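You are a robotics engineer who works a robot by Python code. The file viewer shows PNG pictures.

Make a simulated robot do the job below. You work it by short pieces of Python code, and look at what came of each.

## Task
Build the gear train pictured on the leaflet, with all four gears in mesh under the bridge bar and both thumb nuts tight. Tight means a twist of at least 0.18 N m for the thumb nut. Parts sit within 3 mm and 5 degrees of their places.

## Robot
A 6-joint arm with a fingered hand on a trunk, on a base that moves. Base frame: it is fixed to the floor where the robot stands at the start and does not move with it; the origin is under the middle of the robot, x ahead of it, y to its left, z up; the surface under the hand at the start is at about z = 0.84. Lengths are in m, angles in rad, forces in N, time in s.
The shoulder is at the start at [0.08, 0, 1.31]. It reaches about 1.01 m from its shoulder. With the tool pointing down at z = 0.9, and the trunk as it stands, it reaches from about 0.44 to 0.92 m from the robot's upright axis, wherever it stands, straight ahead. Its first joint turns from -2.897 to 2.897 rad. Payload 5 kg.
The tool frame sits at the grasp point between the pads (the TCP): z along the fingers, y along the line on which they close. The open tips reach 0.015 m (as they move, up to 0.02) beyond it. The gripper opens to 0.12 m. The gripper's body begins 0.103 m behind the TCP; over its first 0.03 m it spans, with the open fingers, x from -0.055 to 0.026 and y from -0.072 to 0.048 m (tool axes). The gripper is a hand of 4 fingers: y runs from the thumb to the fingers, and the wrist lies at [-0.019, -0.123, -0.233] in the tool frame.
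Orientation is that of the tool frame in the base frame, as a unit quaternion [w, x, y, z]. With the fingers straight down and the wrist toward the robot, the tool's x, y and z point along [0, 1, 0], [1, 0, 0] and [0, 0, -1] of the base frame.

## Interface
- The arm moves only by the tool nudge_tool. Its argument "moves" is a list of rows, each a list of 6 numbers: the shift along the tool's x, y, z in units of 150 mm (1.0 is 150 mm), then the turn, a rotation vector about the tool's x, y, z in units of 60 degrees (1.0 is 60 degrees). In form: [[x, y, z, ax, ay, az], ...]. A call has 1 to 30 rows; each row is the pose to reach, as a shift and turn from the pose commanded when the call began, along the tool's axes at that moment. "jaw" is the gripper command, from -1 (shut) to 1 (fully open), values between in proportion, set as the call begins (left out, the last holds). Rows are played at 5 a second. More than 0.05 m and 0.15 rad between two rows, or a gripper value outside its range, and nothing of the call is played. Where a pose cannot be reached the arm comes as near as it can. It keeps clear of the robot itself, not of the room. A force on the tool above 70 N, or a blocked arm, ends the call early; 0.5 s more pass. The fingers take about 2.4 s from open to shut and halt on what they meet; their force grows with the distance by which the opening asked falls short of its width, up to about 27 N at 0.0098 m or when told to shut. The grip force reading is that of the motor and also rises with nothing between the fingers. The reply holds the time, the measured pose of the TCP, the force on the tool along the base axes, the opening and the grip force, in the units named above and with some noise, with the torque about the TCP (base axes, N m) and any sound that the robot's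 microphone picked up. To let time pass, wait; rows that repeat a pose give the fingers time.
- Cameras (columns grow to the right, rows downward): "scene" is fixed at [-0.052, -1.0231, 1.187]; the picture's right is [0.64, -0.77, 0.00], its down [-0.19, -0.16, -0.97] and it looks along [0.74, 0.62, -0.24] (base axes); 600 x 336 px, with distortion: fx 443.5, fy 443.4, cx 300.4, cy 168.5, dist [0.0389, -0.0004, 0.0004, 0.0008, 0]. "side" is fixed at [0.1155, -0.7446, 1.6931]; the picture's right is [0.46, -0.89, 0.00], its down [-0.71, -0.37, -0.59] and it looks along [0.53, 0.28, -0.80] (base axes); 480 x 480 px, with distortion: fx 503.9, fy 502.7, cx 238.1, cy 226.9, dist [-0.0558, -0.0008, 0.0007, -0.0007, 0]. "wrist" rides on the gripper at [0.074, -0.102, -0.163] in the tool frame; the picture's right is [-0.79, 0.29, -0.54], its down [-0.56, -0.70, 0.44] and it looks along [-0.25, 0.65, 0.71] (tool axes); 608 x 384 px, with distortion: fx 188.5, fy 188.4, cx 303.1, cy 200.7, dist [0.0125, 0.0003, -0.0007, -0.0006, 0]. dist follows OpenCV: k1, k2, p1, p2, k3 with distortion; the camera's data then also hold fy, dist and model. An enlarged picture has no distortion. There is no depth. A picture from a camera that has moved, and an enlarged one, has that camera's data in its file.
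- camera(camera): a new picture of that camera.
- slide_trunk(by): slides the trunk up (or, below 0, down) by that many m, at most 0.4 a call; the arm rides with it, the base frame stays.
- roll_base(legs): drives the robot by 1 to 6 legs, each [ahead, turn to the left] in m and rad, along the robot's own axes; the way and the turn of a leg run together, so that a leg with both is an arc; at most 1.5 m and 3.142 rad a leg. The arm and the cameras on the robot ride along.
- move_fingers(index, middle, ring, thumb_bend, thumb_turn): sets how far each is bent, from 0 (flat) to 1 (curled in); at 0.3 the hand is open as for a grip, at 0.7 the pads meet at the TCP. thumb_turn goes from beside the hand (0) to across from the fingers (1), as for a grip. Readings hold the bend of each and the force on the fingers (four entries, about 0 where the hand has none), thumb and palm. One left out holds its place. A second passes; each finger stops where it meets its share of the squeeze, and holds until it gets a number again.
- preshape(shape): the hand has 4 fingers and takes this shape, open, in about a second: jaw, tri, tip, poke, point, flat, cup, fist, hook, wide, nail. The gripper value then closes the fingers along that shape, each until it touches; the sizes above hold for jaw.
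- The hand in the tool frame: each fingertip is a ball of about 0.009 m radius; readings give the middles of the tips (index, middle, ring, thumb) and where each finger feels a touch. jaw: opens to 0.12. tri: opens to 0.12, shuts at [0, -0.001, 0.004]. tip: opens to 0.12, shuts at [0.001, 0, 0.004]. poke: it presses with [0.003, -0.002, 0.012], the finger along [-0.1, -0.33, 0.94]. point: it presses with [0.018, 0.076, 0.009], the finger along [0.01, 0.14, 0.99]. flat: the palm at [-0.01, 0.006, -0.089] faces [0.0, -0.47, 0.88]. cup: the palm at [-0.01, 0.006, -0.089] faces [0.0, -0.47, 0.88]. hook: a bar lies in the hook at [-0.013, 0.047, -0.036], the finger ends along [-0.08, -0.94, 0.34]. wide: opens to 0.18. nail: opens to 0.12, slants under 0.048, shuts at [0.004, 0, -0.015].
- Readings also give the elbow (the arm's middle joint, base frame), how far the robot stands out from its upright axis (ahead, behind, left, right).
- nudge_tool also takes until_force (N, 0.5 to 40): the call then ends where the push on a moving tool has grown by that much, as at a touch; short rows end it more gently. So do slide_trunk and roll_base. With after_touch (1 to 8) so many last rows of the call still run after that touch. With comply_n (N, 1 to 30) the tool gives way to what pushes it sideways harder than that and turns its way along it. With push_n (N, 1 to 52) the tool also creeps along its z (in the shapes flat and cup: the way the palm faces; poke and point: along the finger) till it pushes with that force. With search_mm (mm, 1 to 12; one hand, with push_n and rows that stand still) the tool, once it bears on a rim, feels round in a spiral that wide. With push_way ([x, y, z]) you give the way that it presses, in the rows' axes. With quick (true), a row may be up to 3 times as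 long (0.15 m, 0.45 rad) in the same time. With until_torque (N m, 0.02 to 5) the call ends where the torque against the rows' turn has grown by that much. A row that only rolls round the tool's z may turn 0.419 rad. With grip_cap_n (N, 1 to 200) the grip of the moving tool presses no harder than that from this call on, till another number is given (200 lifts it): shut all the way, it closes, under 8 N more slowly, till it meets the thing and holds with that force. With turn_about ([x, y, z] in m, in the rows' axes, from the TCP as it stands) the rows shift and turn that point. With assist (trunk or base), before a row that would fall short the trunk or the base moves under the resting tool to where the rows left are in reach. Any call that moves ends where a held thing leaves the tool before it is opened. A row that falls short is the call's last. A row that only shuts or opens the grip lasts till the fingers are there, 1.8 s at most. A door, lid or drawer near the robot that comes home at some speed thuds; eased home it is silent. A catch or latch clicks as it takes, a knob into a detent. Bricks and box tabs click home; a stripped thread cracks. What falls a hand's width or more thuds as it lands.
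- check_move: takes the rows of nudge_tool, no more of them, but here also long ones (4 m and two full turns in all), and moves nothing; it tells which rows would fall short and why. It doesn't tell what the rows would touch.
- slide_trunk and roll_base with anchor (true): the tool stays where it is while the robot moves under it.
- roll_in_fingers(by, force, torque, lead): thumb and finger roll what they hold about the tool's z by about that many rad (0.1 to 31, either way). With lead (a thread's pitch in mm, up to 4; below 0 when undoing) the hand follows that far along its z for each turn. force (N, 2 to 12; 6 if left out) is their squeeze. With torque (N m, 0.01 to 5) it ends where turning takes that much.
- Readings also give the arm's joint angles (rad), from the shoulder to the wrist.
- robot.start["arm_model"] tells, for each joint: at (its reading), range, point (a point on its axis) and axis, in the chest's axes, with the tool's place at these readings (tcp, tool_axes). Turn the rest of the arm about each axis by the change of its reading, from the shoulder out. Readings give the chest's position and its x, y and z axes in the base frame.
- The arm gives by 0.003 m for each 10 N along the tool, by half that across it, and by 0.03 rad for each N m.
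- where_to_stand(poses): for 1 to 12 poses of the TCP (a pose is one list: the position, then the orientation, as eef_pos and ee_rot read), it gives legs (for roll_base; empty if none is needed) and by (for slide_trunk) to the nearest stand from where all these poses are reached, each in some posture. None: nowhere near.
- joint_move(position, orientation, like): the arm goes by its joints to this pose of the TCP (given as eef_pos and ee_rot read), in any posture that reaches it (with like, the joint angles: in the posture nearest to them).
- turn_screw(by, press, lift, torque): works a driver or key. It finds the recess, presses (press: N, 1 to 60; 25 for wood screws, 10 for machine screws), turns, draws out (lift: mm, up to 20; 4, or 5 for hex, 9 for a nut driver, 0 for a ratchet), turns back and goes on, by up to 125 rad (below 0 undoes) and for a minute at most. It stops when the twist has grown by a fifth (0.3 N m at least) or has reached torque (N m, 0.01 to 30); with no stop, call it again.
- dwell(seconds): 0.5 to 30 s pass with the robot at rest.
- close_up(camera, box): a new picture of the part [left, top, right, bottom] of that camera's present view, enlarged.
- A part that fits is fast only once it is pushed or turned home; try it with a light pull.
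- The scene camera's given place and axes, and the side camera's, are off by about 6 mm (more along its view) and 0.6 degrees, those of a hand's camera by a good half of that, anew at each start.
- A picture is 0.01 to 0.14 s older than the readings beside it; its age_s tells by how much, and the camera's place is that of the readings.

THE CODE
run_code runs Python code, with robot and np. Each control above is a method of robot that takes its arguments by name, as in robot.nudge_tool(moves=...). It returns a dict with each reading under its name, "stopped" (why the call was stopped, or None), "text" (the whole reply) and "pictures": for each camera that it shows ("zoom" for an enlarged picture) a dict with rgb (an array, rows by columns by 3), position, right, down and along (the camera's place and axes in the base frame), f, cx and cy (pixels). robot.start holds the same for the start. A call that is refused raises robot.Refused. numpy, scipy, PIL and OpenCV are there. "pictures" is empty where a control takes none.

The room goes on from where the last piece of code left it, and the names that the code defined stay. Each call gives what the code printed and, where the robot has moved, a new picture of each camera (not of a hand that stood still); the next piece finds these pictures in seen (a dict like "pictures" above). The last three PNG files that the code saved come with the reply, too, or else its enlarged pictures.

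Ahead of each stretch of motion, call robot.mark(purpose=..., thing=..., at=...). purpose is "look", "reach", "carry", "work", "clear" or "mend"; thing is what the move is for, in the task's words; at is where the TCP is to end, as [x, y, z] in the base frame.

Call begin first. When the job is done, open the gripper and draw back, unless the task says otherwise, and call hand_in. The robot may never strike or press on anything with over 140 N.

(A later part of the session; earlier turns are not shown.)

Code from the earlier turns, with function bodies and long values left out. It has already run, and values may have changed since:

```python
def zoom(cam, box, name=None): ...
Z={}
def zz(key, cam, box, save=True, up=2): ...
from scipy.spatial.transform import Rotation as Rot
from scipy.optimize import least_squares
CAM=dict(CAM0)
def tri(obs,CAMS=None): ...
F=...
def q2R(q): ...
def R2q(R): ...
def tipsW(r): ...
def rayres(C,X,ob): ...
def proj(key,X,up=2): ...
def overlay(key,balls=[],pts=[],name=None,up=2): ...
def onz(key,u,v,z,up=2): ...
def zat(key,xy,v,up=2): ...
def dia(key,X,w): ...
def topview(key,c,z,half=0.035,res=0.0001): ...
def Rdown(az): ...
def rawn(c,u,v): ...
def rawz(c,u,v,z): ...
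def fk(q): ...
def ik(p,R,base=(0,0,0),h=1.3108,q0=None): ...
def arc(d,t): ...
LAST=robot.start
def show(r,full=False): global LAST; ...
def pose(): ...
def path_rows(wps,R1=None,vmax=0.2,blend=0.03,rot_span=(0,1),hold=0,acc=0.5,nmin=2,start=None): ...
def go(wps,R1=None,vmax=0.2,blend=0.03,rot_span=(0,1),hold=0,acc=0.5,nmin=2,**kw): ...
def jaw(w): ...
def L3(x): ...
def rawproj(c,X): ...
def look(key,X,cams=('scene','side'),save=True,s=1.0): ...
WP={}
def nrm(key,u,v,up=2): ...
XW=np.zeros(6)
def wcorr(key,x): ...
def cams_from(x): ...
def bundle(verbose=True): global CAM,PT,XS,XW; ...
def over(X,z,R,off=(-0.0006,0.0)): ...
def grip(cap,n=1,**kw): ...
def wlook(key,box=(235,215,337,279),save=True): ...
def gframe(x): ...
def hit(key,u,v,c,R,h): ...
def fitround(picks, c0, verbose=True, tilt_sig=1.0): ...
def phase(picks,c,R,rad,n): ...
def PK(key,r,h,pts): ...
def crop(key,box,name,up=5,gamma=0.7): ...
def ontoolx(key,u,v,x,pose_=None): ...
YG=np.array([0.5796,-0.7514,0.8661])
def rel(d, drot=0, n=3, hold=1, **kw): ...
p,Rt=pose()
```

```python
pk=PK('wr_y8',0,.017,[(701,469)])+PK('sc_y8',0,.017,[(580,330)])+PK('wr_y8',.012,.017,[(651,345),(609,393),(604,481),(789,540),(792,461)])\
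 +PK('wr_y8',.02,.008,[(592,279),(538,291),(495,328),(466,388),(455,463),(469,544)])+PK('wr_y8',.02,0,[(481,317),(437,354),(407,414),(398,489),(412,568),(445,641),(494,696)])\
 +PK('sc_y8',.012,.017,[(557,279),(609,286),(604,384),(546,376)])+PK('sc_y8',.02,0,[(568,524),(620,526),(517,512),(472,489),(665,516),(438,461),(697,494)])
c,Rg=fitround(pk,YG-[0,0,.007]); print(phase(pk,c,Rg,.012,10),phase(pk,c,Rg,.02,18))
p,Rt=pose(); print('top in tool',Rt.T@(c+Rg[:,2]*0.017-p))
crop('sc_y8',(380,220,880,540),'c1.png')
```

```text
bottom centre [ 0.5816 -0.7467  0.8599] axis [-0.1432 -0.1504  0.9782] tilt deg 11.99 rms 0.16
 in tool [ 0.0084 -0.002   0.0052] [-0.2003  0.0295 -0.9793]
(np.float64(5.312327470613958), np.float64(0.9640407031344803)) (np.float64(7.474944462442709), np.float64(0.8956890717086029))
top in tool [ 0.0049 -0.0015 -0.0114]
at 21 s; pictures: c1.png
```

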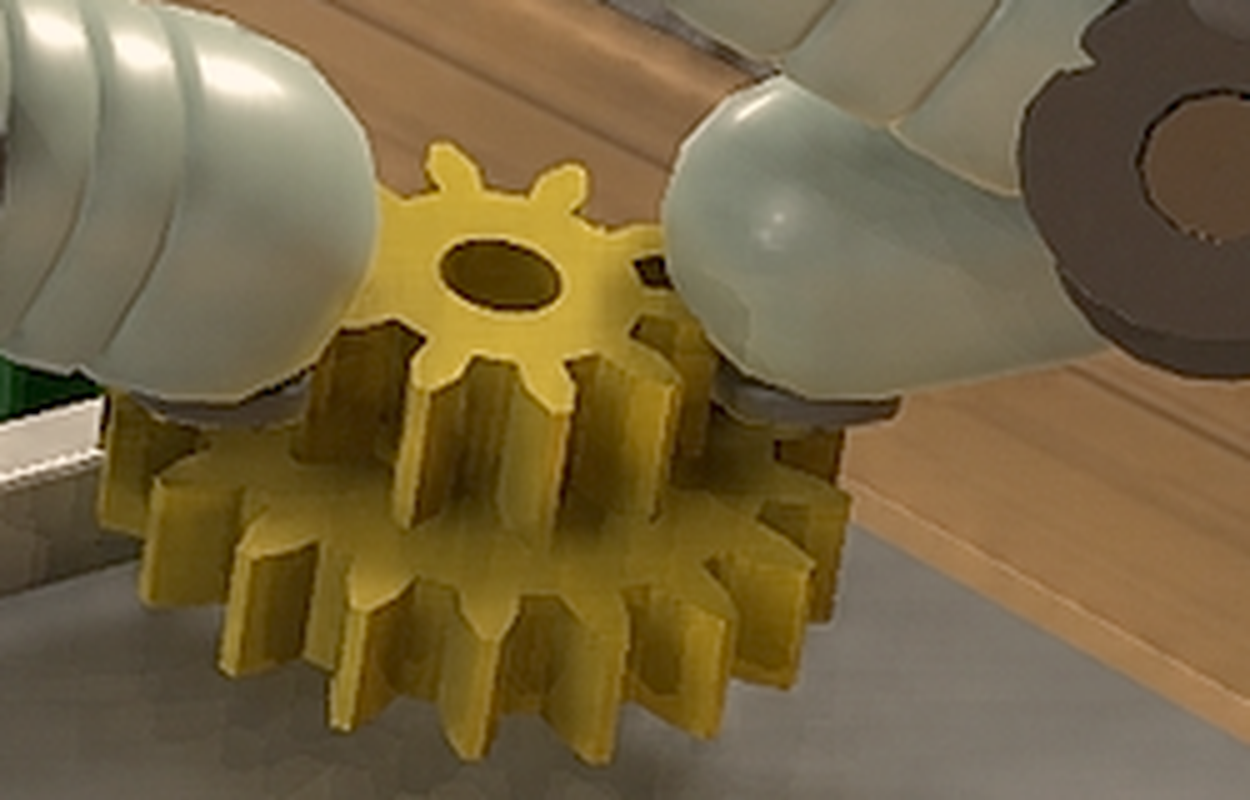

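```python
def align(a):
    a=np.array(a)/np.linalg.norm(a); v=np.cross(a,[0,0,-1.]); s=np.linalg.norm(v)
    return Rot.from_rotvec(v/max(s,1e-9)*np.arcsin(min(s,1))).as_matrix()
p,Rt=pose(); OFF=Rt.T@(c-p); AXT=Rt.T@Rg[:,2]
R1=Rdown(-33)@align(AXT)
tgt=np.array([PT['ax1'][0],PT['ax1'][1],0.9105+0.005])-R1@OFF
BASE=(0.0797,-0.0281,-0.684)
for z in [0,-0.05]:
    q,e,pts=ik(tgt+[0,0,z],R1,BASE); print(np.round(q,2),e,pts[3])
go([[p[0],p[1],0.95],[tgt[0],tgt[1],0.95],tgt],R1,blend=[0.05,0.025],rot_span=(0.15,0.85),hold=2,acc=0.25,vmax=0.16)
print(tgt,LAST['fingertips'])
look('y9',PT['ax1']+[0,0,.008]); wlook('y9',box=(240,205,342,269))
```

```text
[-0.04  0.3   0.    2.08 -0.12 -1.68 -0.19] 3.172077384358493e-12 [ 0.267  -0.1719  0.933 ]
[-0.04  0.22  0.    2.01 -0.12 -1.54 -0.17] 7.144225384610311e-11 [ 0.2444 -0.1551  0.9225]
t 24.4 pos [0.5746, -0.4224, 0.9221] az -32.88 zax [-0.0864 -0.1872] F [-0.6, 0.1, -0.2] T [0.01, -0.02, 0.01] w 0.014 gf 12.9 ff [11.2, 0.0, 0.1, 0.0, 11.1, 0.0] stop None
   | mean force: [0.04, -0.33, -0.26]
   | touch: [[0.0035, 0.0101, -0.0071], -, -, [0.0028, -0.0117, -0.0064]]
   | joints allow a turn about the tool's z of: [1.396, -1.047]
[ 0.5726 -0.423   0.9224] [[0.0053, 0.0151, -0.0136], [-0.0113, -0.0033, -0.0693], [-0.0325, -0.0043, -0.0772], [0.0041, -0.0189, -0.0164]]
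at 24 s; pictures: scene, wrist, side, sc_y9.png, sd_y9.png, wr_y9.png
```

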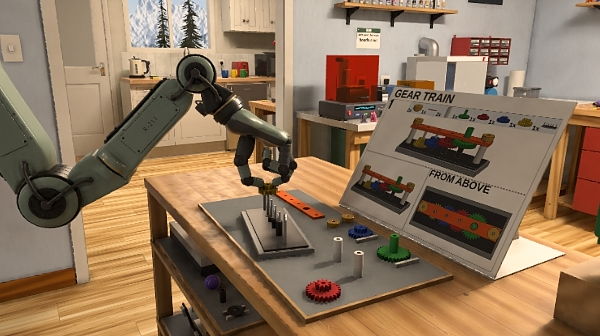

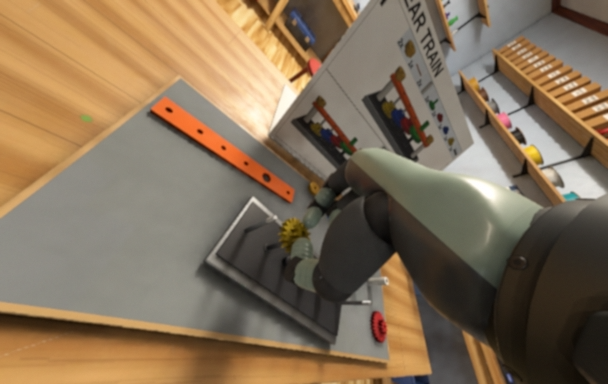

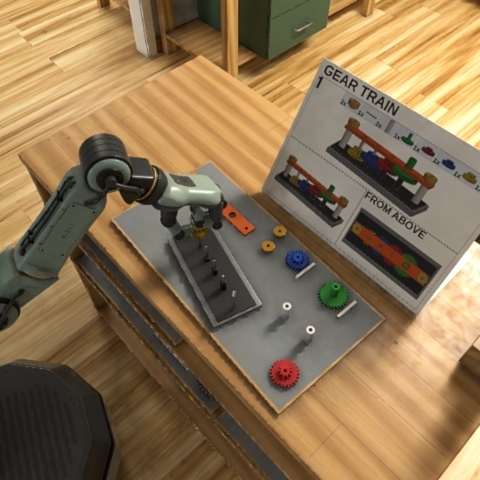

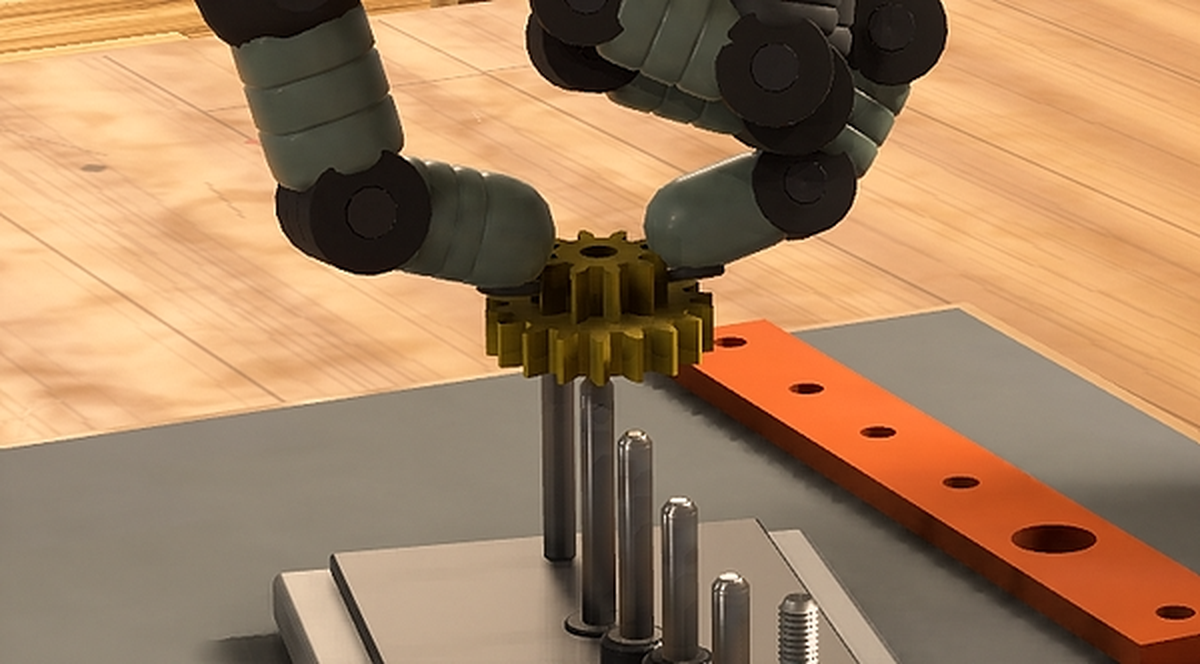

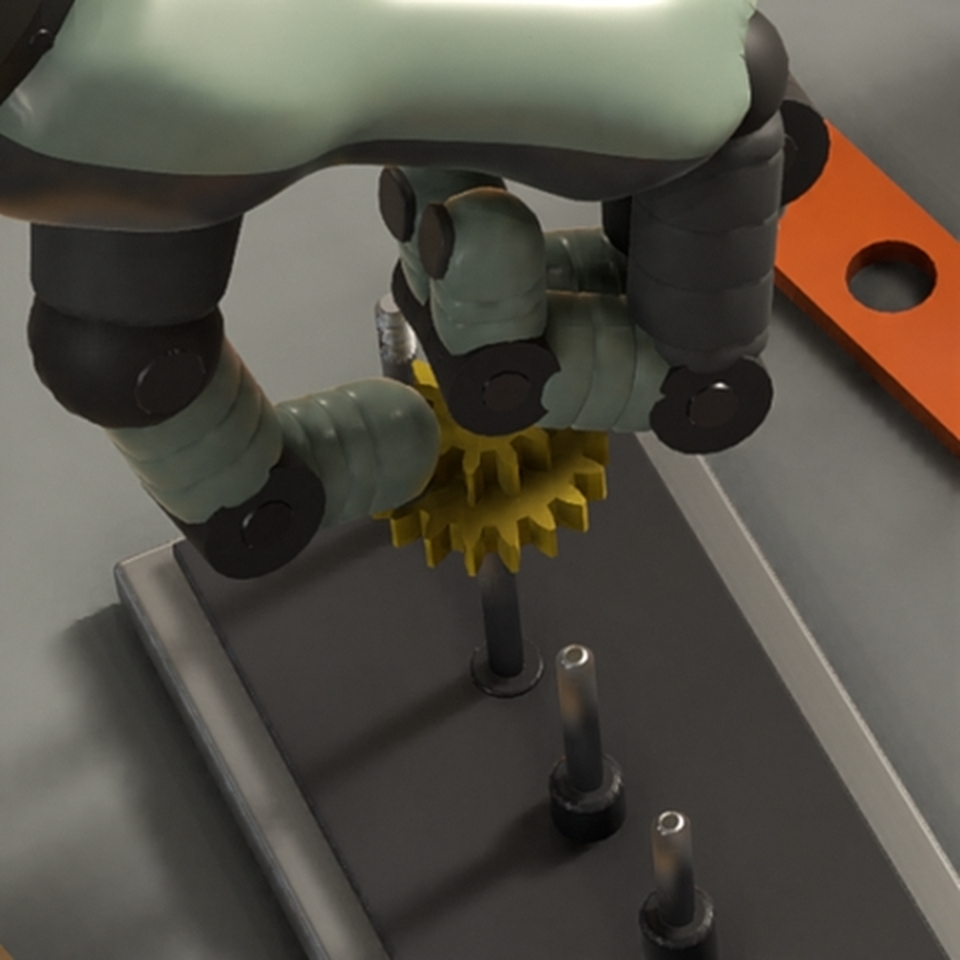

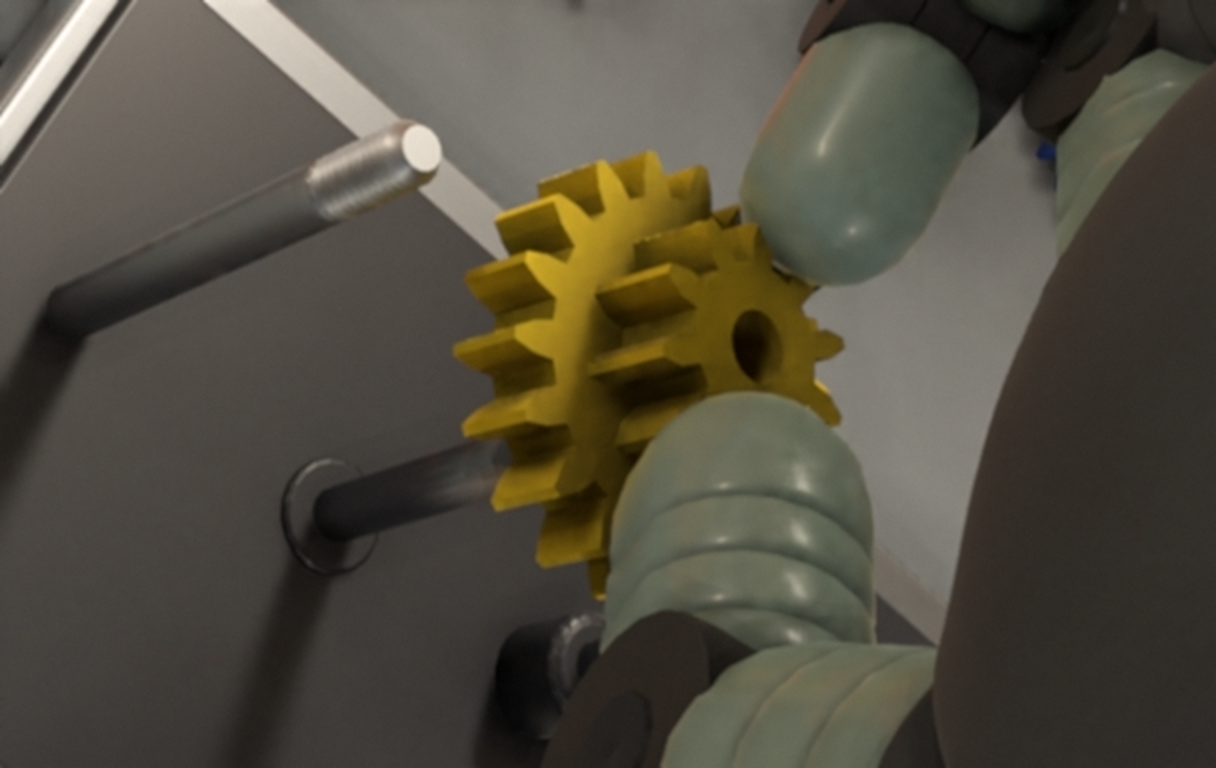

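```python
def register(key,known):
    # shift the wrist camera (translation only) so that known points fit
    nrm(key,0,0); o,R=wcorr(key,XW)
    def res(x):
        C={key:(o+x,R)}; return np.r_[np.concatenate([rayres(C,X,nrm(key,u,v)) for X,(u,v) in known])/0.00015,x/0.0008]
    s=least_squares(res,np.zeros(3),x_scale=.001); CAM[key]=(o+s.x,R); print('reg',s.x*1000,np.round(s.fun[:-3]*0.15,2)); return s.x
register('wr_y9',[(PT['postA'],(422,148)),(np.r_[PT['ax1'][:2],0.8657],(331,515))])
pk=PK('wr_y9',0,.017,[(756,345)])+PK('sc_y9',0,.017,[(601,251.5)])+PK('wr_y9',.012,.017,[(668,264),(663,354),(843,343),(838,420)])\
 +PK('wr_y9',.02,.008,[(650,152),(600,162),(556,196),(524,255),(514,330),(526,411)])+PK('wr_y9',.02,0,[(538,186),(496,220),(466,277),(453,351),(465,430),(494,505),(539,563)])\
 +PK('sc_y9',.02,0,[(599,386),(562,384),(636,383),(528,378),(670,376),(501,367),(698,364)])+PK('sd_y9',.02,0,[(473,576),(514,572),(433,566),(554,556),(586,529),(396,546),(605,497)])
c,Rg=fitround(pk,PT['ax1']+[0,0,.005]); print(phase(pk,c,Rg,.012,10),phase(pk,c,Rg,.02,18))
print('error to axle',(c-PT['ax1'])*1000)
```

```text
reg [0.3815 0.9665 0.1086] [-0.39 -0.23  0.37  0.21]
bottom centre [ 0.5782 -0.4135  0.9151] axis [-0.016  -0.0438  0.9989] tilt deg 2.67 rms 0.22
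 in tool [ 0.0107 -0.002   0.0049] [-0.2483  0.0401 -0.9679]
(np.float64(-14.039684215283042), np.float64(0.9562224217093303)) (np.float64(4.335129765369796), np.float64(0.9030952413519204))
error to axle [3.2758 2.5443 4.3904]
at 24 s; pictures: none, as the robot has not moved
```

```python
c2,Rg2=fitround([q for q in pk if not q[0].startswith('wr')],PT['ax1']+[0,0,.005],tilt_sig=0.02)
print('fixed only',(c2-PT['ax1'])*1000)
def circ(c,R,r,h,n=60): return [c+R@np.array([r*np.cos(a),r*np.sin(a),h]) for a in np.linspace(0,2*np.pi,n,endpoint=False)]
def axline(k,z0,z1,n=12): return [np.r_[PT[k][:2],z] for z in np.linspace(z0,z1,n)]
pts=circ(c,Rg,.02,0)+circ(c,Rg,.02,.008)+circ(c,Rg,.012,.017)+circ(c,Rg,.0033,.017,16)+axline('ax1',.8655,.9105)+axline('postA',.865,.923)+circ(np.r_[PT['ax1'][:2],0.8657],np.eye(3),.006,0,24)+axline('ax2',.8655,.9105)
for k in ['sc_y9','sd_y9','wr_y9']: overlay(k,pts=pts)
```

```text
bottom centre [ 0.5788 -0.4135  0.9151] axis [-0.037  -0.0379  0.9986] tilt deg 3.03 rms 0.16
 in tool [ 0.011  -0.0015  0.0049] [-0.2546  0.0192 -0.9669]
fixed only [3.8858 2.5152 4.394 ]
at 24 s; pictures: sc_y9_o.png, sd_y9_o.png, wr_y9_o.png
```

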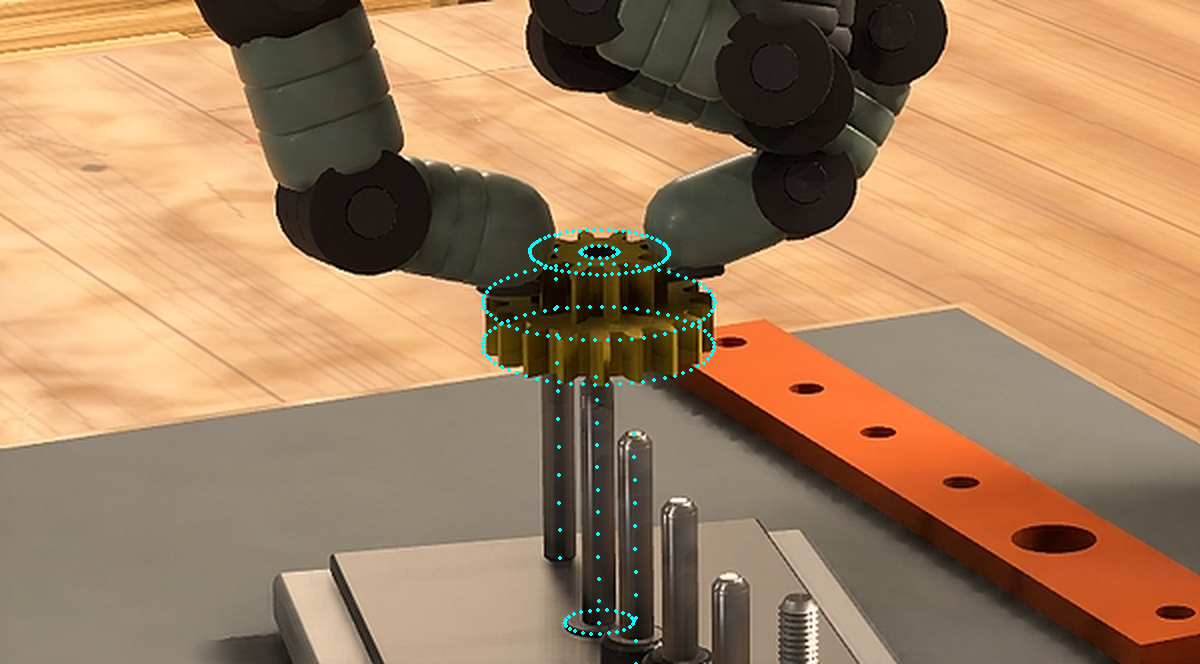

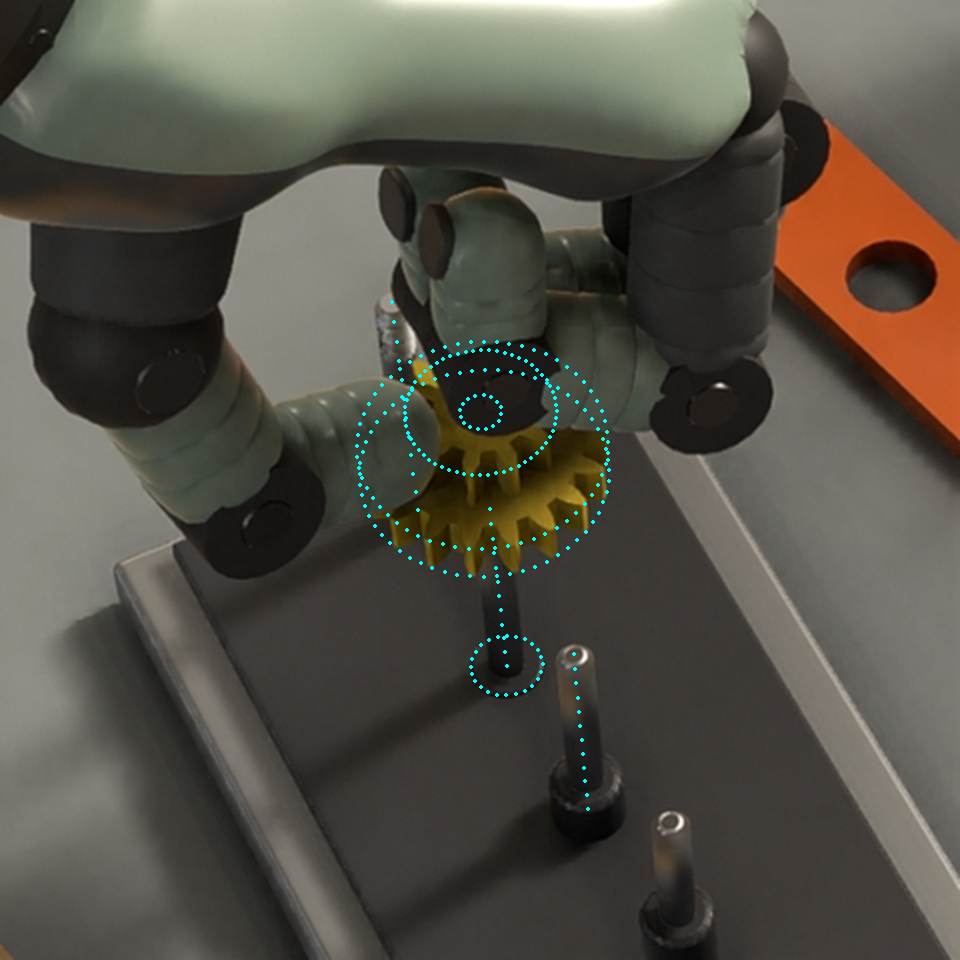

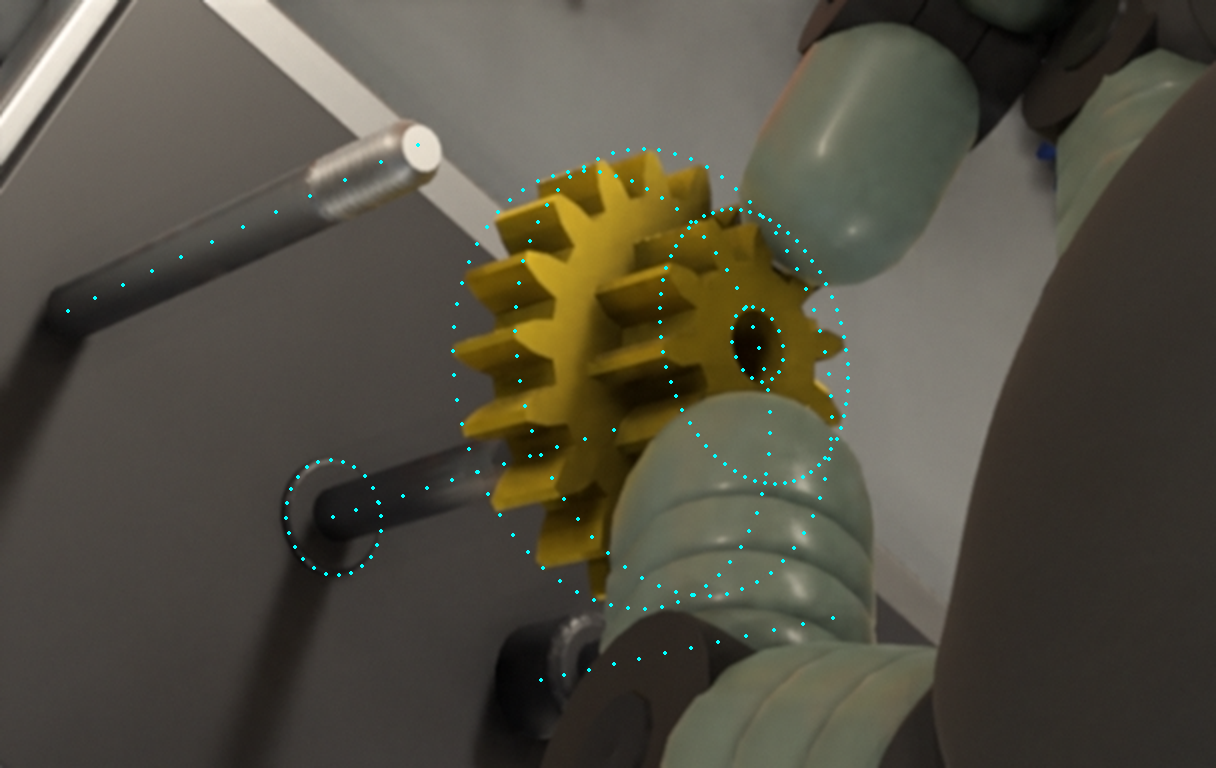

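```python
wlook('c1',box=(145,90,247,154)); wlook('c2',box=(205,145,307,209)); wlook('c3',box=(310,280,412,344))
```

```text
at 24 s; pictures: wr_c1.png, wr_c2.png, wr_c3.png
```

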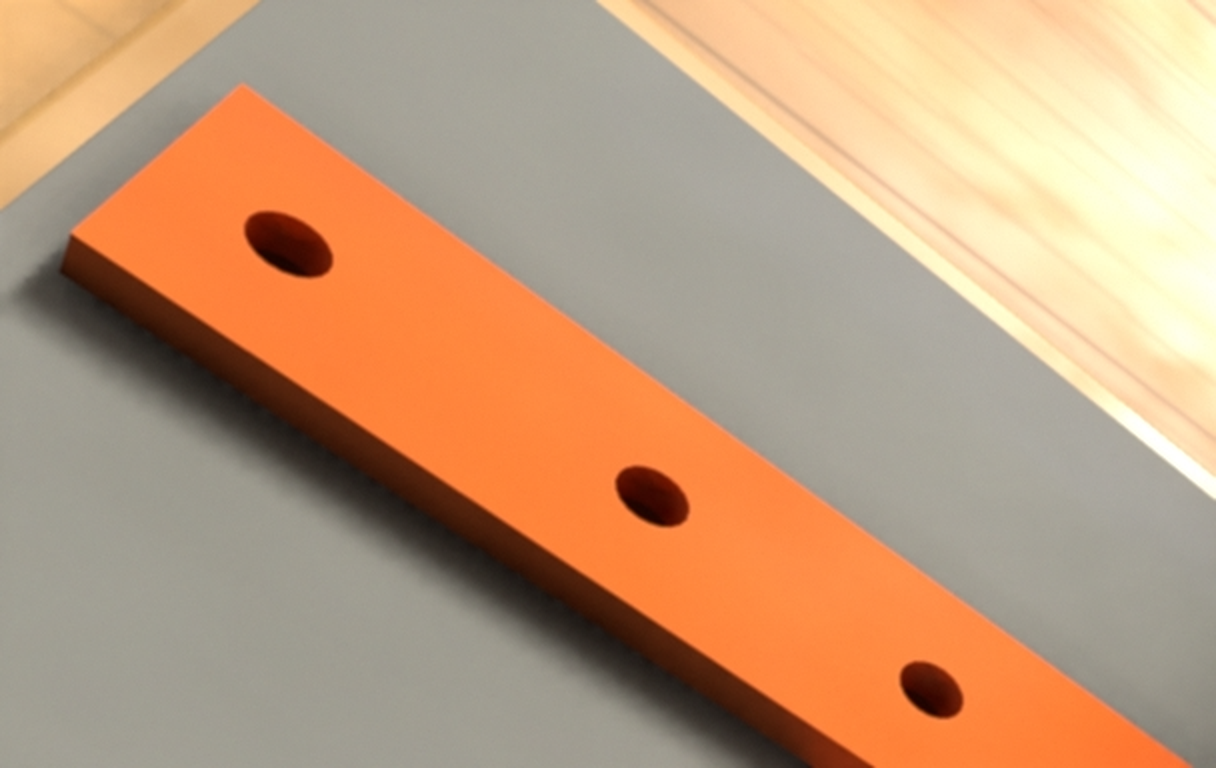

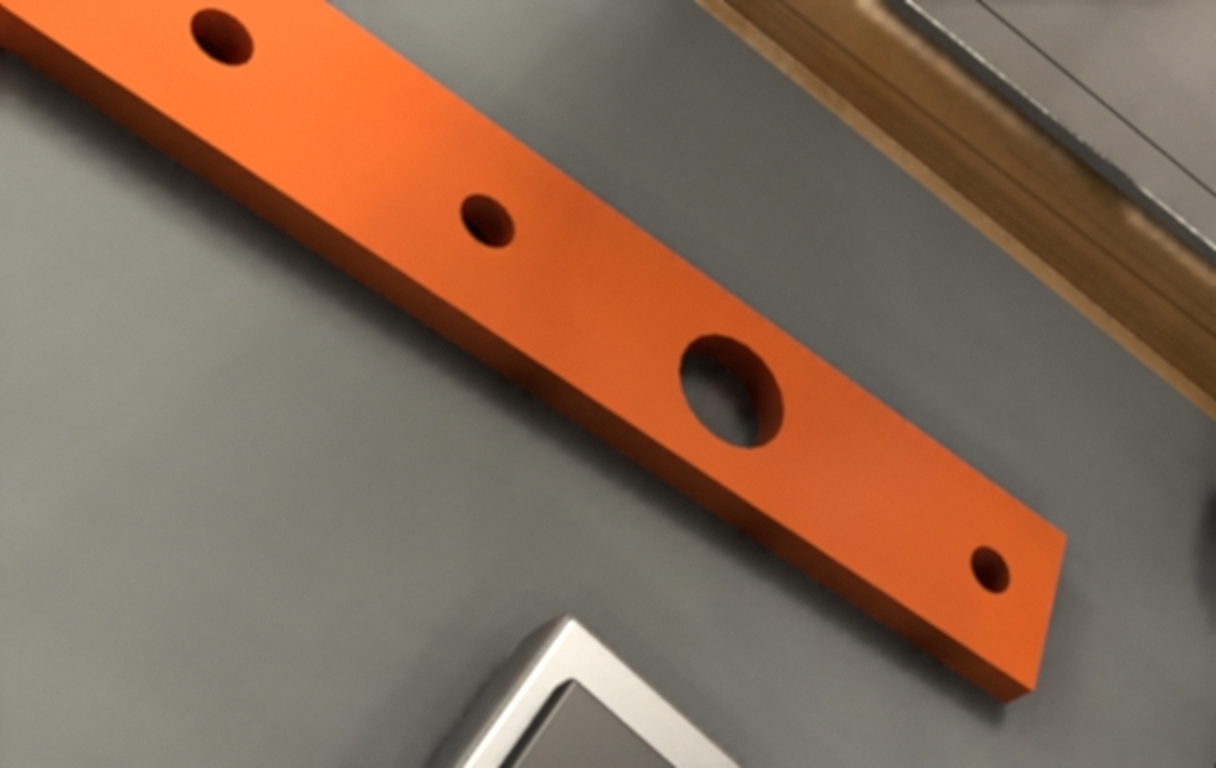

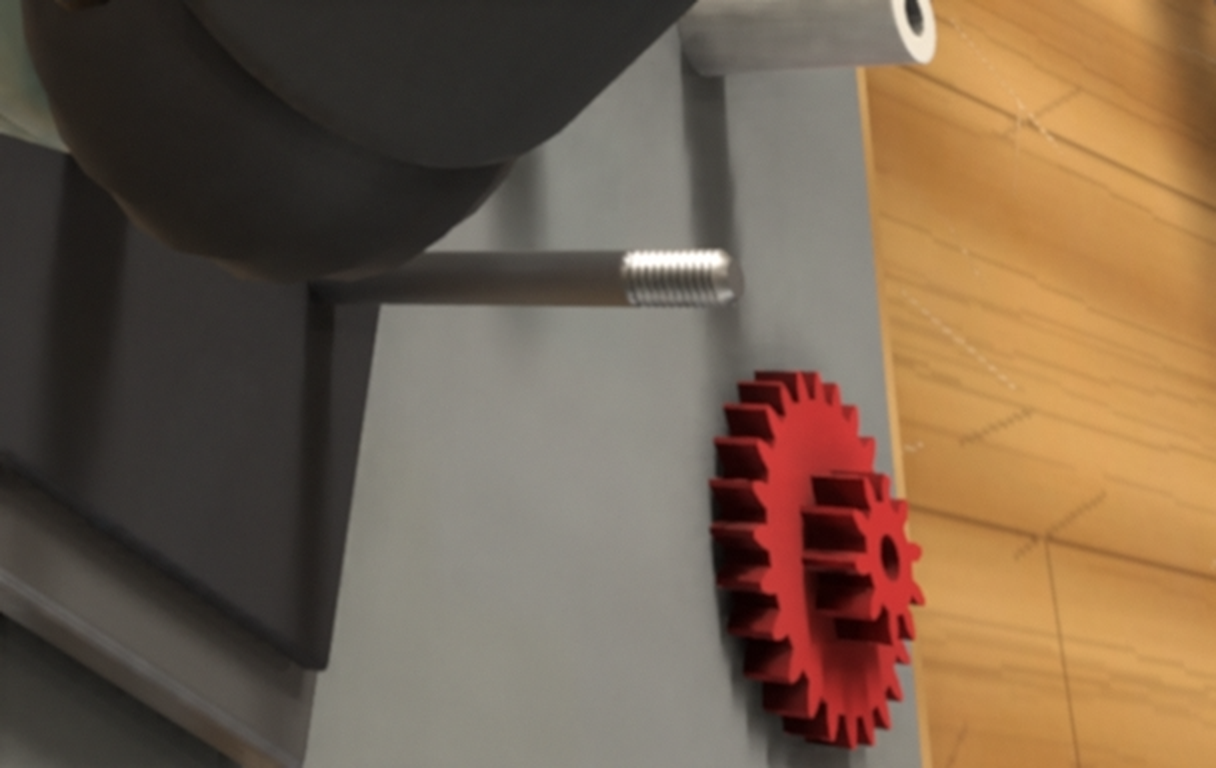

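```python
for k,key,u,v in [('h0','wr_c1',289,244),('h1','wr_c1',652,496),('h2','wr_c1',931,690),('bc0','wr_c1',71,233),('bc1','wr_c1',242,83),('h3','wr_c2',487,221),('h4','wr_c2',731,391),('h5','wr_c2',990,569),('bc2','wr_c2',1067,537),('bc3','wr_c2',1034,690),('red','wr_c3',890,556),('postB','wr_c3',737,277),('sp2','wr_c3',913,14),('postA','wr_y9',422,148)]:
    F[k].append(nrm(key,u,v))
s=bundle()
register('wr_y9',[(PT['postA'],(422,148)),(np.r_[PT['ax1'][:2],0.8657],(331,515))])
c,Rg=fitround(pk,PT['ax1']+[0,0,.005]);print('error to axle',(c-PT['ax1'])*1000)
```

```text
[ 0.0099  0.0032  0.0103  0.0014 -0.0061 -0.0028  0.0196  0.0093  0.0004  0.0096 -0.0225 -0.0036  0.0068 -0.0005 -0.0067  0.0056 -0.0295 -0.0099] 283.28094280652516
postA [ 0.5954 -0.3878  0.9237] 0.67
ax1 [ 0.5759 -0.4165  0.9104] 0.02
ax2 [ 0.5579 -0.4429  0.91  ] 0.15
ax3 [ 0.5381 -0.472   0.91  ] 0.11
ax4 [ 0.5171 -0.5027  0.9098] 0.1
postB [ 0.4912 -0.5405  0.9229] 0.4
h0 [ 0.7378 -0.2959  0.8545] 0.14
h1 [ 0.724  -0.33    0.8547] 0.01
h2 [ 0.712  -0.3603  0.8548] 0.16
h3 [ 0.699  -0.3932  0.8547] 0.2
h4 [ 0.6853 -0.4278  0.8546] 0.23
h5 [ 0.669  -0.47    0.8544] 0.19
nut1 [ 0.6457 -0.5315  0.8614] 0.06
nut2 [ 0.6897 -0.5358  0.8613] 0.0
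blue [ 0.647  -0.5952  0.8648] 0.68
green [ 0.6045 -0.6894  0.8872] 1.2
yellow [ 0.5762 -0.7478  0.867 ] 1.36
red [ 0.4278 -0.6726  0.8646] 0.55
sp1 [ 0.5276 -0.6275  0.8878] 1.03
sp2 [ 0.5069 -0.6811  0.8857] 2.28
[array([2.3, 0.3]), array([-0.1,  0.3])]
[array([ 0.5, -0.4]), array([-0.4,  0.3])]
[array([ 1.5, -1.2]), array([0.6, 0.4])]
[array([-0.7, -0.9]), array([-1.3, -1.3])]
[array([ 0.7, -0.1]), array([-0.6,  1. ])]
[array([-1. , -0.4])]
reg [ 1.1679 -1.0476 -1.7125] [-0.19  0.44  0.17 -0.45]
bottom centre [ 0.579  -0.4145  0.9156] axis [-0.0415 -0.0778  0.9961] tilt deg 5.06 rms 0.33
 in tool [ 0.0101 -0.0008  0.0045] [-0.2892  0.037  -0.9566]
error to axle [3.0926 2.0062 5.225 ]
at 24 s; pictures: none, as the robot has not moved
```

```python
new=[('h0','wr_c1',289,244),('h1','wr_c1',652,496),('h2','wr_c1',931,690),('bc0','wr_c1',71,233),('bc1','wr_c1',242,83),('h3','wr_c2',487,221),('h4','wr_c2',731,391),('h5','wr_c2',990,569),('bc2','wr_c2',1067,537),('bc3','wr_c2',1034,690),('red','wr_c3',890,556),('postB','wr_c3',737,277),('sp2','wr_c3',913,14),('postA','wr_y9',422,148)]
for k,*_ in new: F[k].pop()
XS=np.zeros(18); s=bundle(False); print(s.cost,XS)
for k in ['wr_y9','wr_c1','wr_c2','wr_c3','wr_y1','wr_y2','wr_y3']: print(k,WP[k][0],WP[k][1][:,2],Z[k]['f'],Z[k]['cx'],Z[k]['cy'])
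def pnp(obs):
    def res(x):
        return np.concatenate([rayres({key:wcorr(key,x)},PT[k] if isinstance(k,str) else k,nrm(key,u,v)) for k,key,u,v in obs])*1000
    s=least_squares(res,XW,x_scale=.003); print(s.x, 'vs',XW)
    for o,r in zip(obs,s.fun.reshape(-1,2)): print(o[0],np.round(r,2))
    return s.x
x=pnp(new)
x=pnp([o for o in new if o[0]!='sp2'])
```

```text
199.55726758140804 [-0.0022  0.0028  0.006   0.0004  0.0067 -0.0094  0.0009 -0.001  -0.0038  0.     -0.0041 -0.0015  0.0028 -0.0039 -0.0087 -0.0089 -0.0113 -0.0141]
wr_y9 [ 0.5415 -0.2765  1.0638] [ 0.3503 -0.6943 -0.6287] 1125.1 375.8 -24.7
wr_c1 [ 0.5415 -0.2765  1.0638] [ 0.3503 -0.6943 -0.6287] 1134.3 941.5 661.6
wr_c2 [ 0.5415 -0.2765  1.0638] [ 0.3503 -0.6943 -0.6287] 1128.7 584.7 333.5
wr_c3 [ 0.5415 -0.2765  1.0638] [ 0.3503 -0.6943 -0.6287] 1129.7 -41.6 -472.0
wr_y1 [ 0.5677 -0.6219  1.0592] [ 0.2106 -0.6677 -0.714 ] 1125.1 405.4 5.2
wr_y2 [ 0.5699 -0.6231  1.0351] [ 0.2104 -0.6696 -0.7123] 1125.1 405.4 -84.0
wr_y3 [ 0.5689 -0.6235  1.064 ] [ 0.2095 -0.6674 -0.7146] 1125.1 405.4 -84.0
[-0.0033 -0.0036 -0.0034  0.     -0.0048 -0.0006] vs [ 0.0028 -0.0039 -0.0087 -0.0089 -0.0113 -0.0141]
h0 [-0.43 -0.14]
h1 [-0.16 -0.02]
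h2 [-0.1  -0.14]
bc0 [0.07 0.36]
bc1 [0.05 0.06]
h3 [ 0.12 -0.1 ]
h4 [ 0.53 -0.01]
h5 [0.61 0.08]
bc2 [0.8  0.17]
bc3 [0.45 0.02]
red [1.27 1.06]
postB [-0.02  0.47]
sp2 [-2.21 -1.52]
postA [-0.98 -0.29]
[-0.0056 -0.0032 -0.0041  0.0015  0.0037  0.0004] vs [ 0.0028 -0.0039 -0.0087 -0.0089 -0.0113 -0.0141]
h0 [-0.43 -0.25]
h1 [-0.13 -0.01]
h2 [-0.09 -0.05]
bc0 [0.08 0.19]
bc1 [-0.01 -0.1 ]
h3 [0.06 0.04]
h4 [0.36 0.15]
h5 [0.25 0.23]
bc2 [0.3  0.35]
bc3 [0.11 0.14]
red [-0.03 -0.01]
postB [-0.25 -0.28]
postA [-0.21 -0.38]
at 24 s; pictures: none, as the robot has not moved
```

```python
for k in ['sp1','sp2','blue']:
    F[k]=[(('wr_y1' if c.startswith('wr_') else c),n) for c,n in F[k]]
for k,key,u,v in new:
    if k!='sp2': F[k].append(nrm(key,u,v))
XS=np.zeros(18); s=bundle()
register('wr_y9',[(PT['postA'],(422,148)),(np.r_[PT['ax1'][:2],0.8657],(331,515))])
c,Rg=fitround(pk,PT['ax1']+[0,0,.005]);print('error to axle',(c-PT['ax1'])*1000)
```

```text
[-0.0021 -0.0019  0.0027 -0.0031  0.0066 -0.0043 -0.0005 -0.0021 -0.0051 -0.0028 -0.0023 -0.0027 -0.0004 -0.0009 -0.0041 -0.0009 -0.0001 -0.002 ] 13.222948612030319
postA [ 0.5952 -0.3869  0.9235] 0.13
ax1 [ 0.5746 -0.4164  0.9112] 0.06
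ax2 [ 0.5565 -0.4424  0.9108] 0.08
ax3 [ 0.5366 -0.4711  0.9108] 0.04
ax4 [ 0.5154 -0.5015  0.9107] 0.04
postB [ 0.4897 -0.5384  0.9234] 0.05
h0 [ 0.7354 -0.3007  0.8558] 0.07
h1 [ 0.722  -0.334   0.8558] 0.04
h2 [ 0.7103 -0.3636  0.8557] 0.1
h3 [ 0.6974 -0.396   0.8555] 0.09
h4 [ 0.6838 -0.4303  0.8555] 0.11
h5 [ 0.6672 -0.4721  0.8554] 0.07
nut1 [ 0.6439 -0.5331  0.8624] 0.05
nut2 [ 0.6879 -0.538   0.8623] 0.02
blue [ 0.6446 -0.5974  0.8664] 0.05
green [ 0.6046 -0.6896  0.887 ] 0.08
yellow [ 0.5759 -0.7483  0.8662] 0.09
red [ 0.4238 -0.6719  0.8665] 0.14
sp1 [ 0.5248 -0.6267  0.8892] 0.08
sp2 [ 0.502  -0.6823  0.8891] 0.12
[array([0.6, 0.9]), array([-0.6, -1.1])]
[array([-1.1,  0.3]), array([-0.6, -0.8])]
[array([ 0.1, -0.2]), array([ 0.7, -0.4])]
[array([-0.8, -0.1]), array([-0.4, -1.3])]
[array([0.3, 0.2]), array([0. , 0.3])]
[array([-0.4, -0. ])]
reg [-0.2036  0.379   0.4284] [ 0.02 -0.13 -0.02  0.13]
bottom centre [ 0.5777 -0.4139  0.9155] axis [-0.012  -0.0423  0.999 ] tilt deg 2.52 rms 0.25
 in tool [ 0.01   -0.0022  0.0046] [-0.2448  0.0426 -0.9686]
error to axle [3.176  2.5651 4.3526]
at 24 s; pictures: none, as the robot has not moved
```

```python
def sethold(c,axis):
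    global OFF,AXT
    p,Rt=pose(); OFF=Rt.T@(c-p); AXT=Rt.T@(np.array(axis)/np.linalg.norm(axis))
def held():
    p,Rt=pose(); return p+Rt@OFF, Rt@AXT
def upright(a):
    v=np.cross(a,[0,0,1.]); s=np.linalg.norm(v); return Rot.from_rotvec(v/max(s,1e-9)*np.arcsin(min(s,1))).as_matrix()
def part_to(ct,level=True,yaw=0,vmax=0.03,acc=0.1,hold=2,**kw):
    p,Rt=pose(); c,a=held()
    R1=Rot.from_euler('z',yaw,degrees=True).as_matrix()@(upright(a) if level else np.eye(3))@Rt
    r=go([np.array(ct)-R1@OFF],R1,vmax=vmax,acc=acc,hold=hold,nmin=3,**kw)
    c,a=held(); print('   part error mm',np.round((c-ct)*1000,2),'axis',a)
    return r
sethold(c+[0.0001,0,0],[-0.018,-0.042,0.999])
part_to(PT['ax1']+[0,0,0.0015])
def gearpts(c,R,rw,rp,H=.017): return circ(c,R,rw,0)+circ(c,R,rw,.008)+circ(c,R,rp,H)+circ(c,R,.0033,H,16)
c,a=held(); Rg=upright(a).T
look('y10',PT['ax1']+[0,0,.008],save=False); wlook('y10',box=(240,205,342,269),save=False)
pts=gearpts(c,Rg,.02,.012)+axline('ax1',.8655,.9105)+axline('postA',.865,.9235)
for k in ['sc_y10','sd_y10','wr_y10']: overlay(k,pts=pts)
```

```text
t 25.5 pos [0.5715, -0.4253, 0.9203] az -32.92 zax [-0.0993 -0.2251] F [-0.6, -0.2, 0.0] T [-0.02, 0.02, -0.01] w 0.0144 gf 13.1 ff [11.8, 0.1, 0.0, 0.1, 12.0, 0.0] stop None
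   | mean force: [0.36, -0.19, 0.26]
   | touch: [[0.0033, 0.0102, -0.0074], -, -, [0.0028, -0.0129, -0.0069]]
   | joints allow a turn about the tool's z of: [1.396, -1.047]
   part error mm [ 0.11 -0.61  0.68] axis [-0.0052 -0.0028  1.    ]
at 26 s; pictures: scene, wrist, side, sc_y10_o.png, sd_y10_o.png, wr_y10_o.png
```

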